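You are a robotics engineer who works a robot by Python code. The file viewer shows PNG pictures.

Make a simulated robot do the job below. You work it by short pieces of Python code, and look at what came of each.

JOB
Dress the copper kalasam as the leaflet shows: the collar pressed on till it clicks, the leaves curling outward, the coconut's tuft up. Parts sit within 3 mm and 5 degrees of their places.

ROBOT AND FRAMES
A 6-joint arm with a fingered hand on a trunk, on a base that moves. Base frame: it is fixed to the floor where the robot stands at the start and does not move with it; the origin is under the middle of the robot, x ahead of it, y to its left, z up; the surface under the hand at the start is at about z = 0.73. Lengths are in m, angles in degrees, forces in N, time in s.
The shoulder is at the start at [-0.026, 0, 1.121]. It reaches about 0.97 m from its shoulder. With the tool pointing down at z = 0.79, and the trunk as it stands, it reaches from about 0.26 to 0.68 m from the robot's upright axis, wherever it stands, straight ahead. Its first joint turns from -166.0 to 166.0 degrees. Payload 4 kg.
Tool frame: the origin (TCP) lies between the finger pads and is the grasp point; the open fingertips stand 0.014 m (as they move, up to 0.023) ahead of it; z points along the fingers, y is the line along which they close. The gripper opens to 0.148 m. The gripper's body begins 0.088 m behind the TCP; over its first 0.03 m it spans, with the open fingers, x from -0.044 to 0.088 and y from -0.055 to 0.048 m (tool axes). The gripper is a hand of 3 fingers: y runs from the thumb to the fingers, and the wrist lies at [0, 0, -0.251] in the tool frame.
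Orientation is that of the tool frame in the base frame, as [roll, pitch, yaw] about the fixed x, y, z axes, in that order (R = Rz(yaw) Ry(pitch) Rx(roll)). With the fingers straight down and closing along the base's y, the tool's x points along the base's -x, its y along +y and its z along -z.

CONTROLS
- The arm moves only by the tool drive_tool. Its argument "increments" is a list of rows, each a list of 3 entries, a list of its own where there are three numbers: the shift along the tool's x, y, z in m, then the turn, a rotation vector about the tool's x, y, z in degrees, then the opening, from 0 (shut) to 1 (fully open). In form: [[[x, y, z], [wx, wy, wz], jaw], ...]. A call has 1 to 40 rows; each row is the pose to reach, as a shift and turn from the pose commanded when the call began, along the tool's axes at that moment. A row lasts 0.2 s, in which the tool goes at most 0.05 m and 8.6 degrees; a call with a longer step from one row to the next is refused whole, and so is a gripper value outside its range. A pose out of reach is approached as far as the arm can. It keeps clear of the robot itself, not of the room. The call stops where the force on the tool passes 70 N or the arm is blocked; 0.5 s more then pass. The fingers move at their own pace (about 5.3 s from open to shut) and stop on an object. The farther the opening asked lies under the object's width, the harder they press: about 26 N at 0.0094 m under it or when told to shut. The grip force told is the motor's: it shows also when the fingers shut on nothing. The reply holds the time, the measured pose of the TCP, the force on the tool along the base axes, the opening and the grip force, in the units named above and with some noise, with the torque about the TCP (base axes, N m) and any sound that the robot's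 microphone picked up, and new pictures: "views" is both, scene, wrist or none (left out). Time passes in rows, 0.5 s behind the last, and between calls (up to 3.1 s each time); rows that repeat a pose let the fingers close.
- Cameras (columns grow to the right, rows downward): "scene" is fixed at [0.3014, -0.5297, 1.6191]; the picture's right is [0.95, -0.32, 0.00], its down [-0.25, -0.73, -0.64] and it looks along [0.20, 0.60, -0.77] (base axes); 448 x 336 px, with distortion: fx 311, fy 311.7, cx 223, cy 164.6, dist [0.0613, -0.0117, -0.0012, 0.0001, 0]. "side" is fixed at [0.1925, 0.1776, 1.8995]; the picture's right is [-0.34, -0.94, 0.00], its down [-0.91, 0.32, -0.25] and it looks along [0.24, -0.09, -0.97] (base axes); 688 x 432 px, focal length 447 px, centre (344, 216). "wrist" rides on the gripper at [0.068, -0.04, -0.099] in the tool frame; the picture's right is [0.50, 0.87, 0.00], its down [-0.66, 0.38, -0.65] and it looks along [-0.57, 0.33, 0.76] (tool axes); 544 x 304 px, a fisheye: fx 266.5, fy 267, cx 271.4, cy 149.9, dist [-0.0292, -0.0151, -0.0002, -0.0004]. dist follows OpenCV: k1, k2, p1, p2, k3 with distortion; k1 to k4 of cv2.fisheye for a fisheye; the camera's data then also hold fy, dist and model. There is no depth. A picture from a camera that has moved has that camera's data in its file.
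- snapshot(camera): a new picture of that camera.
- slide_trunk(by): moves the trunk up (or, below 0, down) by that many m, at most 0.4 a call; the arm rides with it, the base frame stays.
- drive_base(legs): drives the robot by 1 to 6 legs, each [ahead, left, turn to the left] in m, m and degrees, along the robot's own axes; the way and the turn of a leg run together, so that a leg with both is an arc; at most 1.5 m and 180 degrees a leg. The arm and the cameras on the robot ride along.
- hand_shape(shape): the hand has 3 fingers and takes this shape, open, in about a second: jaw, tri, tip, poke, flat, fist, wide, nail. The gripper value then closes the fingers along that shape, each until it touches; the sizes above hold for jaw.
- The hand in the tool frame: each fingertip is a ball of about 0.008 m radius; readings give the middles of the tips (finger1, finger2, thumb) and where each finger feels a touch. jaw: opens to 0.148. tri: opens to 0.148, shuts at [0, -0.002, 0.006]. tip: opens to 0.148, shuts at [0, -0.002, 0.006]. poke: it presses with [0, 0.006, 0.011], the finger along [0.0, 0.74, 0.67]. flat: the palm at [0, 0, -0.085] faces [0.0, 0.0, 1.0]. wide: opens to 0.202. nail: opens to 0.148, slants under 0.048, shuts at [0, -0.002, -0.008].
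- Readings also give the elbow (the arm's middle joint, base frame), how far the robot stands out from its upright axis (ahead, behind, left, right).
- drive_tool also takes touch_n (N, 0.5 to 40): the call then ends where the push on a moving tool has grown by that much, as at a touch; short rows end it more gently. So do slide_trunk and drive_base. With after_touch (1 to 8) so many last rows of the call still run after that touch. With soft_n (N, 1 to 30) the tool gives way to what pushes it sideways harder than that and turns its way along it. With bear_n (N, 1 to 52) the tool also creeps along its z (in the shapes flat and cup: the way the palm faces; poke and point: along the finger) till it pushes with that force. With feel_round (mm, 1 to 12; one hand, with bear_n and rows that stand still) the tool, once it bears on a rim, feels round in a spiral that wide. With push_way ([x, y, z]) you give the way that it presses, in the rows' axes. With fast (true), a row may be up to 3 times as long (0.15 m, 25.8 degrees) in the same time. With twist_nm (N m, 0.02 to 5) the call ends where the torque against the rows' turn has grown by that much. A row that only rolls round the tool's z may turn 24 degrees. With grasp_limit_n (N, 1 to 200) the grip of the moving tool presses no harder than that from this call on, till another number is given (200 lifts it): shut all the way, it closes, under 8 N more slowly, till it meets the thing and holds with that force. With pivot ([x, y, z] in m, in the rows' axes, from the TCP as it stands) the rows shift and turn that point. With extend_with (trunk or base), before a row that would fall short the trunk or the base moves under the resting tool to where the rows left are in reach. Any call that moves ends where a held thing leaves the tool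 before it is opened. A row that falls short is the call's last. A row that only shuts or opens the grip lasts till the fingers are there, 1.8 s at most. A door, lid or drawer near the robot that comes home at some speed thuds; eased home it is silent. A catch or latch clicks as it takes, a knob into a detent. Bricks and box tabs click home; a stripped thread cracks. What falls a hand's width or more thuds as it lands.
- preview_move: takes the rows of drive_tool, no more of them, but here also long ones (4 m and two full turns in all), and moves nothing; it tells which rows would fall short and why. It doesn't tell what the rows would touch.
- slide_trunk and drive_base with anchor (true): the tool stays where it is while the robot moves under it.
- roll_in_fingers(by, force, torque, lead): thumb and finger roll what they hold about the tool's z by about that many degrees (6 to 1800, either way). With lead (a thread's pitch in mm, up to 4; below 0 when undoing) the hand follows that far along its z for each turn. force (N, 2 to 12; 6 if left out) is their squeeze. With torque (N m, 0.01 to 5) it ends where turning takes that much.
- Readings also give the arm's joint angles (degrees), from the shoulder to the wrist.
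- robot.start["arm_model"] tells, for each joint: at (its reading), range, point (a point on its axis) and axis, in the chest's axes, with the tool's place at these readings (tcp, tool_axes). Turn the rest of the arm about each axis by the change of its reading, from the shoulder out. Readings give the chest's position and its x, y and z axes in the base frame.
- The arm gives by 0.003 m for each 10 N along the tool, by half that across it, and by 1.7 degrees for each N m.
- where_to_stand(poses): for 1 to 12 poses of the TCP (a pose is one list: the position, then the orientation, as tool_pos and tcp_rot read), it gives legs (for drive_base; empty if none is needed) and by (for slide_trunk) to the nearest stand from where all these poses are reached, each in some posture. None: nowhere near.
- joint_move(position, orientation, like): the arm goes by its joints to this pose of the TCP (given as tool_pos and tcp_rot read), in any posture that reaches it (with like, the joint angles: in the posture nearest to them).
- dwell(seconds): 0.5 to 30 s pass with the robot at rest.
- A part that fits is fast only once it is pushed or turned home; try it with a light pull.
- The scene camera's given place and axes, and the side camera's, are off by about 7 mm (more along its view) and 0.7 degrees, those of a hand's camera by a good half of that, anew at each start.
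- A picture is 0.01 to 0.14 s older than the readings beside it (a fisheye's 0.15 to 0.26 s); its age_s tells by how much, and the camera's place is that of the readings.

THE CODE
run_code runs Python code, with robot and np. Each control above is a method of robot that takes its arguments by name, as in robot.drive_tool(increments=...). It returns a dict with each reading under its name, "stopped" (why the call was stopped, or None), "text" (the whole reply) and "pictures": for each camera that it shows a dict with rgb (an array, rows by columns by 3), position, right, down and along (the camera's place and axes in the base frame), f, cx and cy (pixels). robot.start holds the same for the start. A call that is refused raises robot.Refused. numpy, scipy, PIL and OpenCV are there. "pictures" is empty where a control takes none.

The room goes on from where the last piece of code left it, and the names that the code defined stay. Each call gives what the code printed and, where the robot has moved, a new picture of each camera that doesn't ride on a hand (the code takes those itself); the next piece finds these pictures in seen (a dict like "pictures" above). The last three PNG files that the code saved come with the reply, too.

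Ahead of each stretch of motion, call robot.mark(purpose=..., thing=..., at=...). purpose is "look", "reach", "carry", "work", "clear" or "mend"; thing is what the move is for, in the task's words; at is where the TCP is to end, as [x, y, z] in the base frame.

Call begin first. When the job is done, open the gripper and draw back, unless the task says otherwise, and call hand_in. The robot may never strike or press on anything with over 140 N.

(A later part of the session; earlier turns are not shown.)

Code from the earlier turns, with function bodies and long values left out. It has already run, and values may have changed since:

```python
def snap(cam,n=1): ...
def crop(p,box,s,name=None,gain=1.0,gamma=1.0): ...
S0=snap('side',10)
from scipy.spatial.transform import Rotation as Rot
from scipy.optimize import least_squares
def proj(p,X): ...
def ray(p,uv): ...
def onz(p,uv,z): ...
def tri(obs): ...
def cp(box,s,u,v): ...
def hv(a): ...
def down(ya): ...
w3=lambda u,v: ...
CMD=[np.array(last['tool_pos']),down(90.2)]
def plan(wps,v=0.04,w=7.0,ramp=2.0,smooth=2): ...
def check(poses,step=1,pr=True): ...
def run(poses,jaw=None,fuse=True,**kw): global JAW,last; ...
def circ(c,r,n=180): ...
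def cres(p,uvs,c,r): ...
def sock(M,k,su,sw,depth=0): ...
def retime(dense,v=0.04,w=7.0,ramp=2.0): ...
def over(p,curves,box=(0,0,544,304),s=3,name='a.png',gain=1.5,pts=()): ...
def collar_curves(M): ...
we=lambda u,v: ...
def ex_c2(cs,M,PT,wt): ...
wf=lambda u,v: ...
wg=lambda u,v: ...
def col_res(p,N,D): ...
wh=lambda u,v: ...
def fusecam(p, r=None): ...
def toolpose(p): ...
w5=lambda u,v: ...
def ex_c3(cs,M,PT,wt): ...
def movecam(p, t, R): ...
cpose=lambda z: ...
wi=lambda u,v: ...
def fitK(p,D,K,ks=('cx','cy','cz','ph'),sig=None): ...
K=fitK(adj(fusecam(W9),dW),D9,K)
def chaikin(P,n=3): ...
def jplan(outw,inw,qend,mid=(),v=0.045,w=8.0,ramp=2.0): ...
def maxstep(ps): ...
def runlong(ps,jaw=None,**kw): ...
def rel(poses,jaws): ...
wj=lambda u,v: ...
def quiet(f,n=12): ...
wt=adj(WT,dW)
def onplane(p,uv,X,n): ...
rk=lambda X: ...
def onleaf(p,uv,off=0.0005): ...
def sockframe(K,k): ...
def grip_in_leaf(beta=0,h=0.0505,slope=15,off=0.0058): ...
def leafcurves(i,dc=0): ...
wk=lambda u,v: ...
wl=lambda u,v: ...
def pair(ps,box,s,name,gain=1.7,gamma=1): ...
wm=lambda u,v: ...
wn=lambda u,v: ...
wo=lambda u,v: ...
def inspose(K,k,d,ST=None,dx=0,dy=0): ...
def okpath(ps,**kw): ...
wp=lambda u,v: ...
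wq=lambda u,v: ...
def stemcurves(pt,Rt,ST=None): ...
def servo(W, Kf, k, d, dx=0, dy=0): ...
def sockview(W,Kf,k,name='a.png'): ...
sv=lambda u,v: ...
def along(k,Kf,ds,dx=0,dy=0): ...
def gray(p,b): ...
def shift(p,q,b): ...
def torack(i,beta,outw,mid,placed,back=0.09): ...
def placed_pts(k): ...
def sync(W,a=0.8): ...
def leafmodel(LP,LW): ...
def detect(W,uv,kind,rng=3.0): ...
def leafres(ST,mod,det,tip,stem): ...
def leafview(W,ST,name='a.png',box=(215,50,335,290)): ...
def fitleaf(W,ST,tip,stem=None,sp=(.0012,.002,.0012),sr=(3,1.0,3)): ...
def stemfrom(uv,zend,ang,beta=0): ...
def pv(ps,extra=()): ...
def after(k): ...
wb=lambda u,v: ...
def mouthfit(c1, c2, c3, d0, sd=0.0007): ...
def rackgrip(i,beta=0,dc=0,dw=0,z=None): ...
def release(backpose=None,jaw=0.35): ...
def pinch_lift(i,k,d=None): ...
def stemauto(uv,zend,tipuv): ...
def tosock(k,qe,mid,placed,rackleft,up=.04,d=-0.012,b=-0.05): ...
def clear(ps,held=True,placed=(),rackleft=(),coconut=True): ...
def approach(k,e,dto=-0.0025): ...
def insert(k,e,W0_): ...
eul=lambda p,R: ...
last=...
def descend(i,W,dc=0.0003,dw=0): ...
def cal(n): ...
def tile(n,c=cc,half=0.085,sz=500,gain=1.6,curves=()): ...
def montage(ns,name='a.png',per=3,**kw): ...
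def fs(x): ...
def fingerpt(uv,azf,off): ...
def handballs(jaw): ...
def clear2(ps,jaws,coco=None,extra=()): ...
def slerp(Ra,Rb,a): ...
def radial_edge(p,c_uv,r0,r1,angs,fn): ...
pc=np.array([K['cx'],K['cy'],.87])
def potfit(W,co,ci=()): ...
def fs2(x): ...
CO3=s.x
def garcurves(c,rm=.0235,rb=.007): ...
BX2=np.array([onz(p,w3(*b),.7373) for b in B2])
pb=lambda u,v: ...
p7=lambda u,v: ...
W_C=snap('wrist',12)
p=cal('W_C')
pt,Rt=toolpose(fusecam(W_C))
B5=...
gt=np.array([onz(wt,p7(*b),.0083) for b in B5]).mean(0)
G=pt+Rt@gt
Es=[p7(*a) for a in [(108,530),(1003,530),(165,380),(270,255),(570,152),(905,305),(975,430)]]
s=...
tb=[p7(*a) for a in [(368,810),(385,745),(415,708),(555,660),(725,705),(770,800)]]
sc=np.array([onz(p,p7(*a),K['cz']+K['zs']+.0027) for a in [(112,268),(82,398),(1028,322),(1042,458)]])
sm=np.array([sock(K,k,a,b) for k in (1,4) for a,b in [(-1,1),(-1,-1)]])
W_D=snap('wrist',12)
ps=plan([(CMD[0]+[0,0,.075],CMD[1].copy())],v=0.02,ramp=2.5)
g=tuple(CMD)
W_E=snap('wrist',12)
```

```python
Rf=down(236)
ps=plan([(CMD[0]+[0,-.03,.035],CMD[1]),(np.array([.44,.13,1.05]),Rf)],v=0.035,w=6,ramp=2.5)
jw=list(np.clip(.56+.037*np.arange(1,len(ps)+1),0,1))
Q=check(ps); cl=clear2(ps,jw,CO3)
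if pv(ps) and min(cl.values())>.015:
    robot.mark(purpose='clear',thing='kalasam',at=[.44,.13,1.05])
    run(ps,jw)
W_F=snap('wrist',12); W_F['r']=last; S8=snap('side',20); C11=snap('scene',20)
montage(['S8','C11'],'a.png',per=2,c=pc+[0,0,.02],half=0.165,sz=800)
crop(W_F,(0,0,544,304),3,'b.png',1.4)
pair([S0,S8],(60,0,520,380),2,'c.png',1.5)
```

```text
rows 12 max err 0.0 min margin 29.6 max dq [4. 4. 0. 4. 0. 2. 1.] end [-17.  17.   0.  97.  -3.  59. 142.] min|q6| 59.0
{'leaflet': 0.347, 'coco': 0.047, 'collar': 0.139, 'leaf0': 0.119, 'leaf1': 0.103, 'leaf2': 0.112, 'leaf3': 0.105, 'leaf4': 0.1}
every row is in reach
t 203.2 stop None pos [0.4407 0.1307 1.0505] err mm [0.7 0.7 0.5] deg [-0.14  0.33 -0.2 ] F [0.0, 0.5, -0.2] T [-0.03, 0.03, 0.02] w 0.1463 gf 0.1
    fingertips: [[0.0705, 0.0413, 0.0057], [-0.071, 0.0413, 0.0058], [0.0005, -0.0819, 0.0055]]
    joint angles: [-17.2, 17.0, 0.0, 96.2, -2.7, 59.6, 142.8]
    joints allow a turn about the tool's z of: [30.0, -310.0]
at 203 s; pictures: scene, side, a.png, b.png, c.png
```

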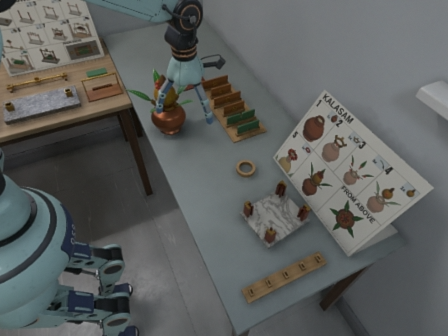

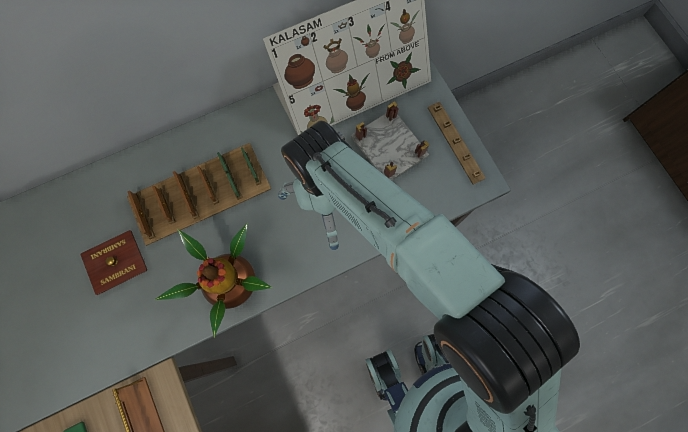

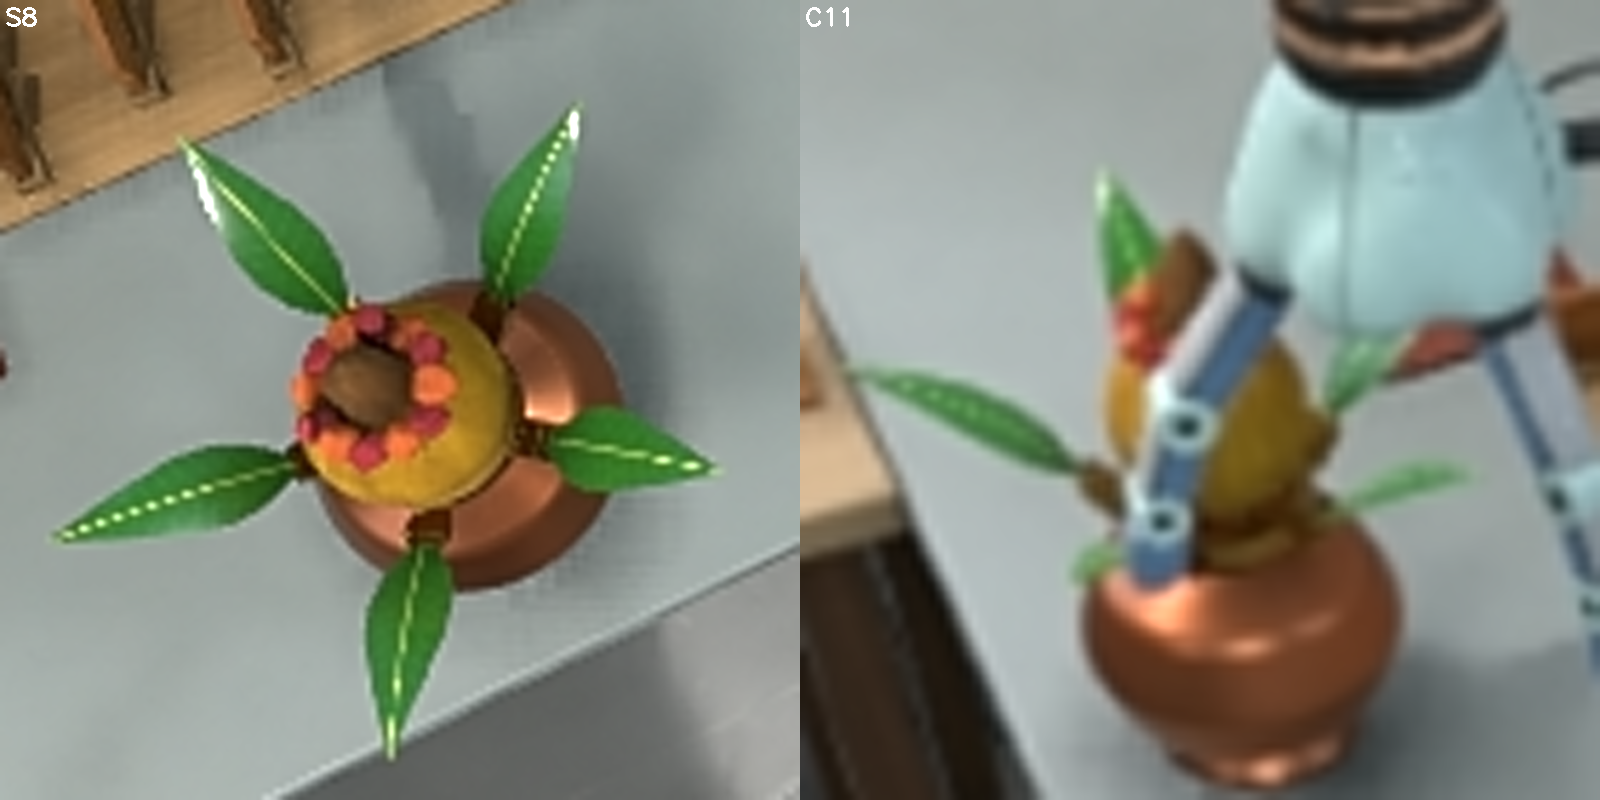

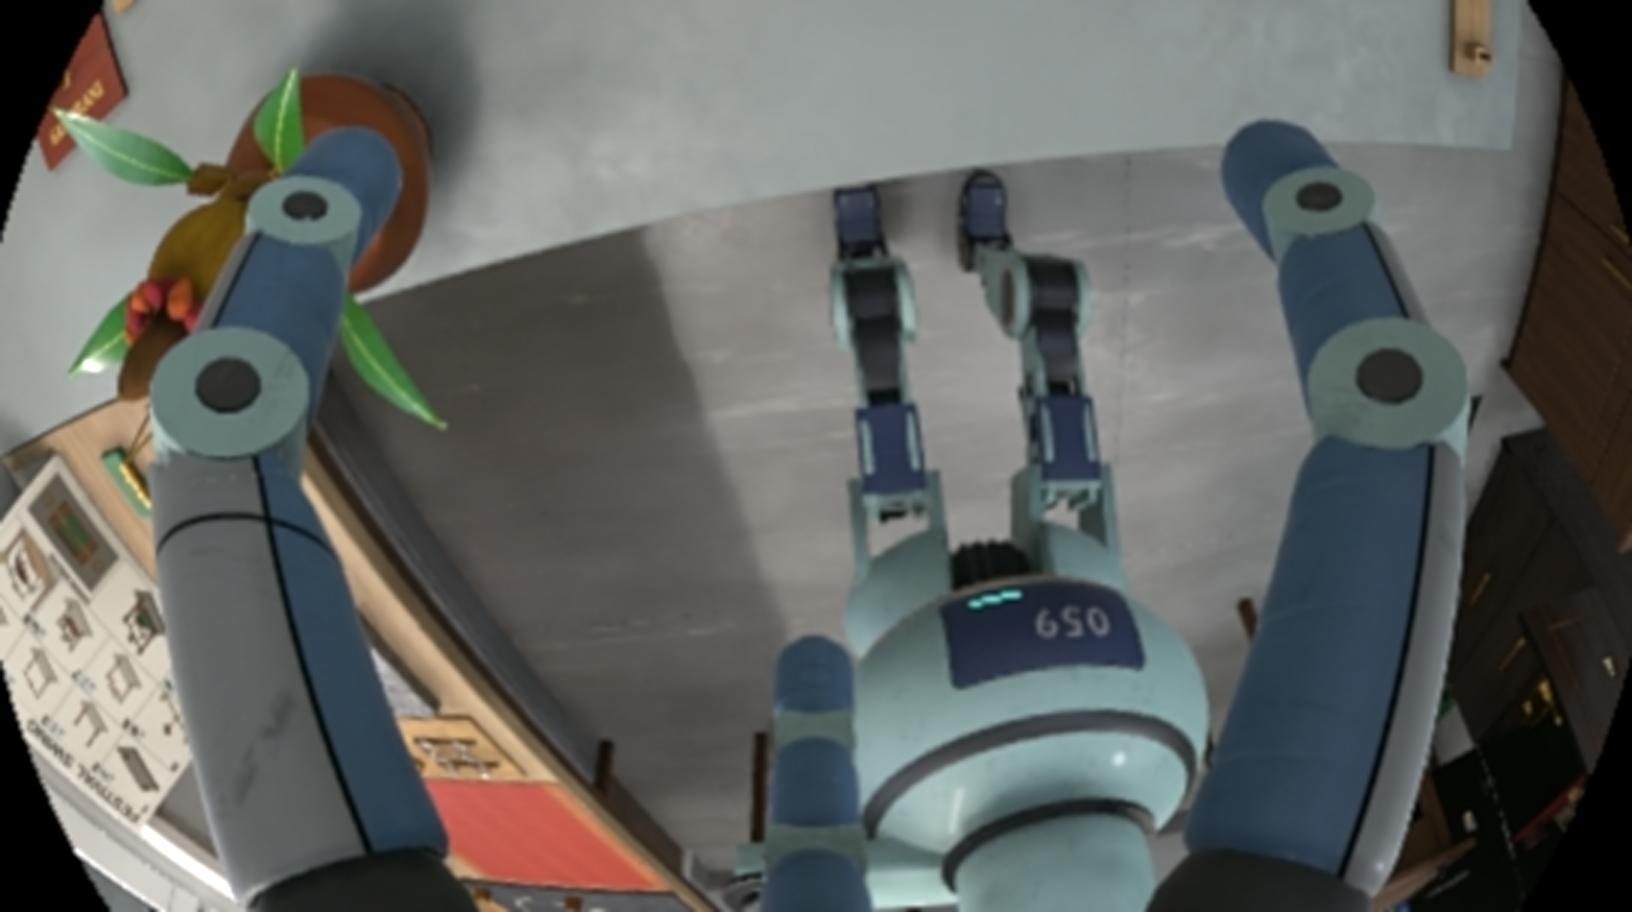

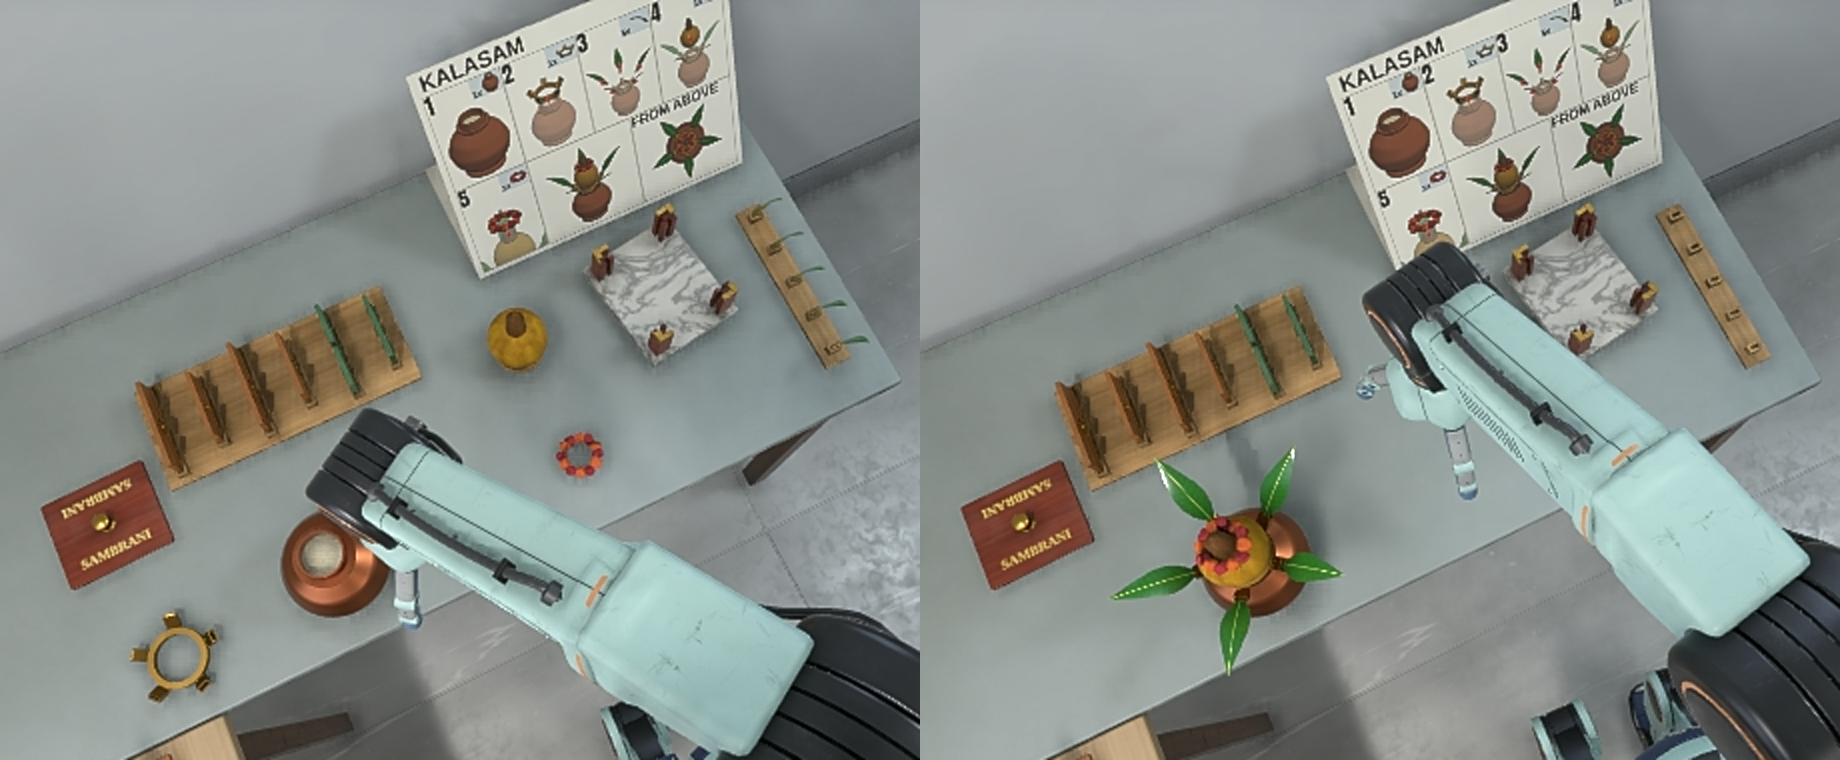

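```python
mS=tile('S8',c=pc+[0,0,.02],half=0.165,sz=800)[1]; mC=tile('C11',c=pc+[0,0,.02],half=0.165,sz=800)[1]
pS,pC_,pF,pE_=cal('S8'),cal('C11'),cal('W_F'),cal('W_E')
obs={0:[(pS,mS(180,137)),(pF,w3(54,110))],1:[(pS,mS(52,541)),(pF,w3(70,373)),(pE_,w3(352,60)),(pC_,mC(303,168))],2:[(pS,mS(390,759)),(pE_,w3(561,469)),(pC_,mC(50,372))],3:[(pS,mS(718,470)),(pF,w3(446,429)),(pE_,w3(1012,489))],4:[(pS,mS(579,102)),(pF,w3(295,67)),(pE_,w3(1272,103)),(pC_,mC(670,473))]}
TP=np.array([tri(obs[k])[0] for k in range(5)]); c=TP.mean(0); print('tips centre',c)
for k in range(5):
    v=TP[k]-c; o=sock(K,k,0,0); print(k,'r',np.hypot(*v[:2]).round(4),'z',TP[k][2].round(4),'az off',((np.degrees(np.arctan2(v[1],v[0]))-K['ph']-72*k+180)%360-180).round(1),'chord tilt',np.degrees(np.arctan2(np.hypot(*v[:2])-K['rs'],TP[k][2]-o[2])).round(1))
p11=lambda u,v:cp((215,0),11,u,v)
B6=[(475,410),(695,400),(865,482),(955,630),(945,790),(855,962),(715,1020),(530,1035),(355,965),(275,835),(237,662),(325,478)]
model=BX2-BX2.mean(0)
def fg(x): return (proj(pE_,x[:3]+(Rot.from_rotvec([x[3],x[4],0])*Rot.from_rotvec([0,0,x[5]])).apply(model))-np.array([p11(*b) for b in B6])).ravel()
s=least_squares(lambda x:np.r_[fg(x),(x[2]-.9345)/.0005],[.408,.398,.935,0,0,.52]); print('garland',s.x[:3],'tilt',np.degrees(s.x[3:5]),'rms',s.fun.std())
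Es=[p11(*a) for a in [(88,520),(1112,500),(135,330),(325,115),(610,22),(1015,235),(1085,660),(130,740)]]
s=least_squares(lambda x:np.r_[[(np.linalg.norm(np.cross(x[:3]-pE_['position'],ray(pE_,uv)))-.0392)*1000/.2 for uv in Es],(x[2]-.8913)/.0005],CO3); tip=onz(pE_,p11(610,985),s.x[2]+.0805)
print('coconut',s.x,'tip',tip,'tilt',np.degrees((tip-s.x)[:2]/.0805))
sc=np.array([onz(pE_,p11(*a),K['cz']+K['zs']+.0027) for a in [(95,180),(55,330),(1145,245),(1165,400)]]); print('collar',np.array([K['cx'],K['cy']])+(sc.mean(0)-sm.mean(0))[:2])
```

```text
tips centre [0.4078 0.3997 0.9165]
0 r 0.1342 z 0.9148 az off 0.2 chord tilt 57.8
1 r 0.132 z 0.9159 az off 1.1 chord tilt 56.5
2 r 0.1325 z 0.9164 az off 0.3 chord tilt 56.4
3 r 0.1319 z 0.9175 az off 0.6 chord tilt 55.7
4 r 0.1319 z 0.9179 az off -0.0 chord tilt 55.6
garland [0.4084 0.3982 0.9344] tilt [ 0.3547 -2.4695] rms 0.3510202898171863
coconut [0.409  0.3992 0.893 ] tip [0.4099 0.3981 0.9735] tilt [ 0.6153 -0.7434]
collar [0.408  0.3984]
at 203 s; pictures: none, as the robot has not moved
```

```python
B7=[(321,356),(344,330),(373,321),(405,332),(428,348),(435,385),(427,420),(401,445),(368,452),(336,443),(317,422),(308,390)]
def fj(x):
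    X=x[:3]+(Rot.from_rotvec([x[3],x[4],0])*Rot.from_rotvec([0,0,x[5]])).apply(model)
    return np.r_[(proj(pE_,X)-np.array([p11(*b) for b in B6])).ravel()/.5,(proj(pS,X+[x[6],x[7],0])-np.array([mS(*b) for b in B7])).ravel()/.3,(x[2]-.9345)/.002]
s=least_squares(fj,[.408,.398,.935,0,0,.52,0,0]); sd=np.sqrt(np.diag(np.linalg.inv(s.jac.T@s.jac))); print(s.x[:3],'tilt',np.degrees(s.x[3:5]),'+-',np.degrees(sd[3:5]),s.fun.std())
montage(['S8','C10','W_E','W_F'],'a.png',per=2,c=s.x[:3],half=.055,sz=650,curves=[circ(s.x[:3],.0238)])
```

```text
[0.4078 0.398  0.9327] tilt [-0.2053 -0.6579] +- [0.9231 0.9455] 1.1620447552249116
at 203 s; pictures: a.png
```

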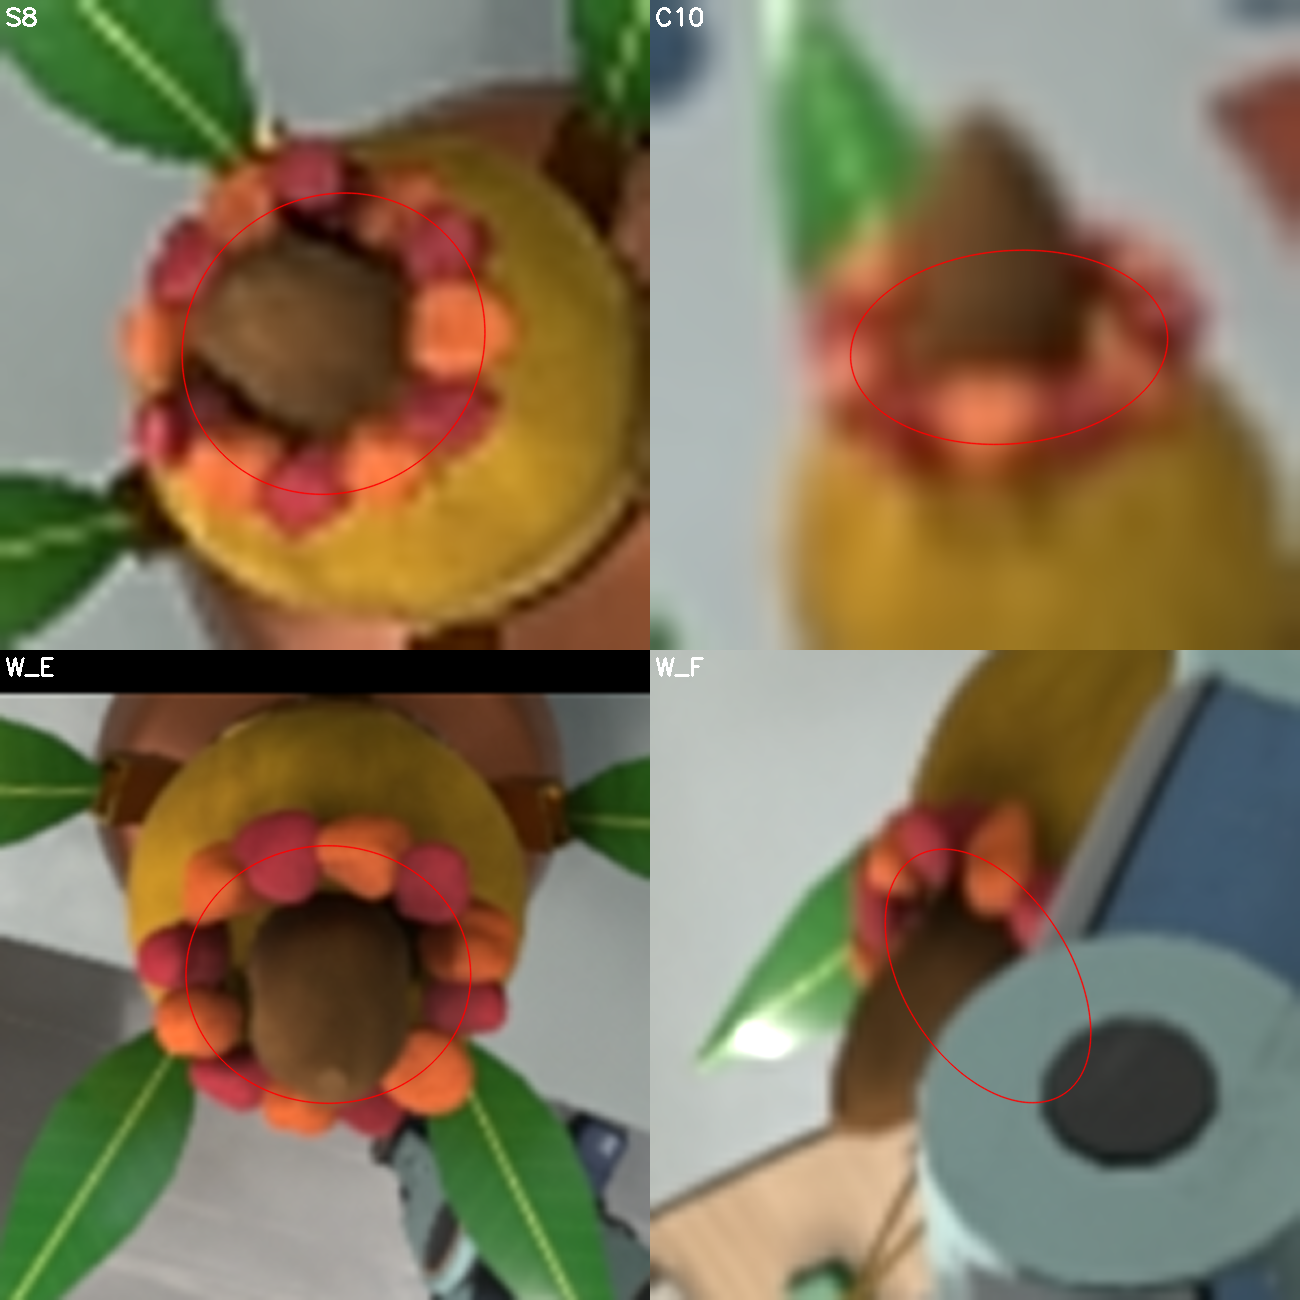

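Request:
hand_in()

```text
Handed in.
```

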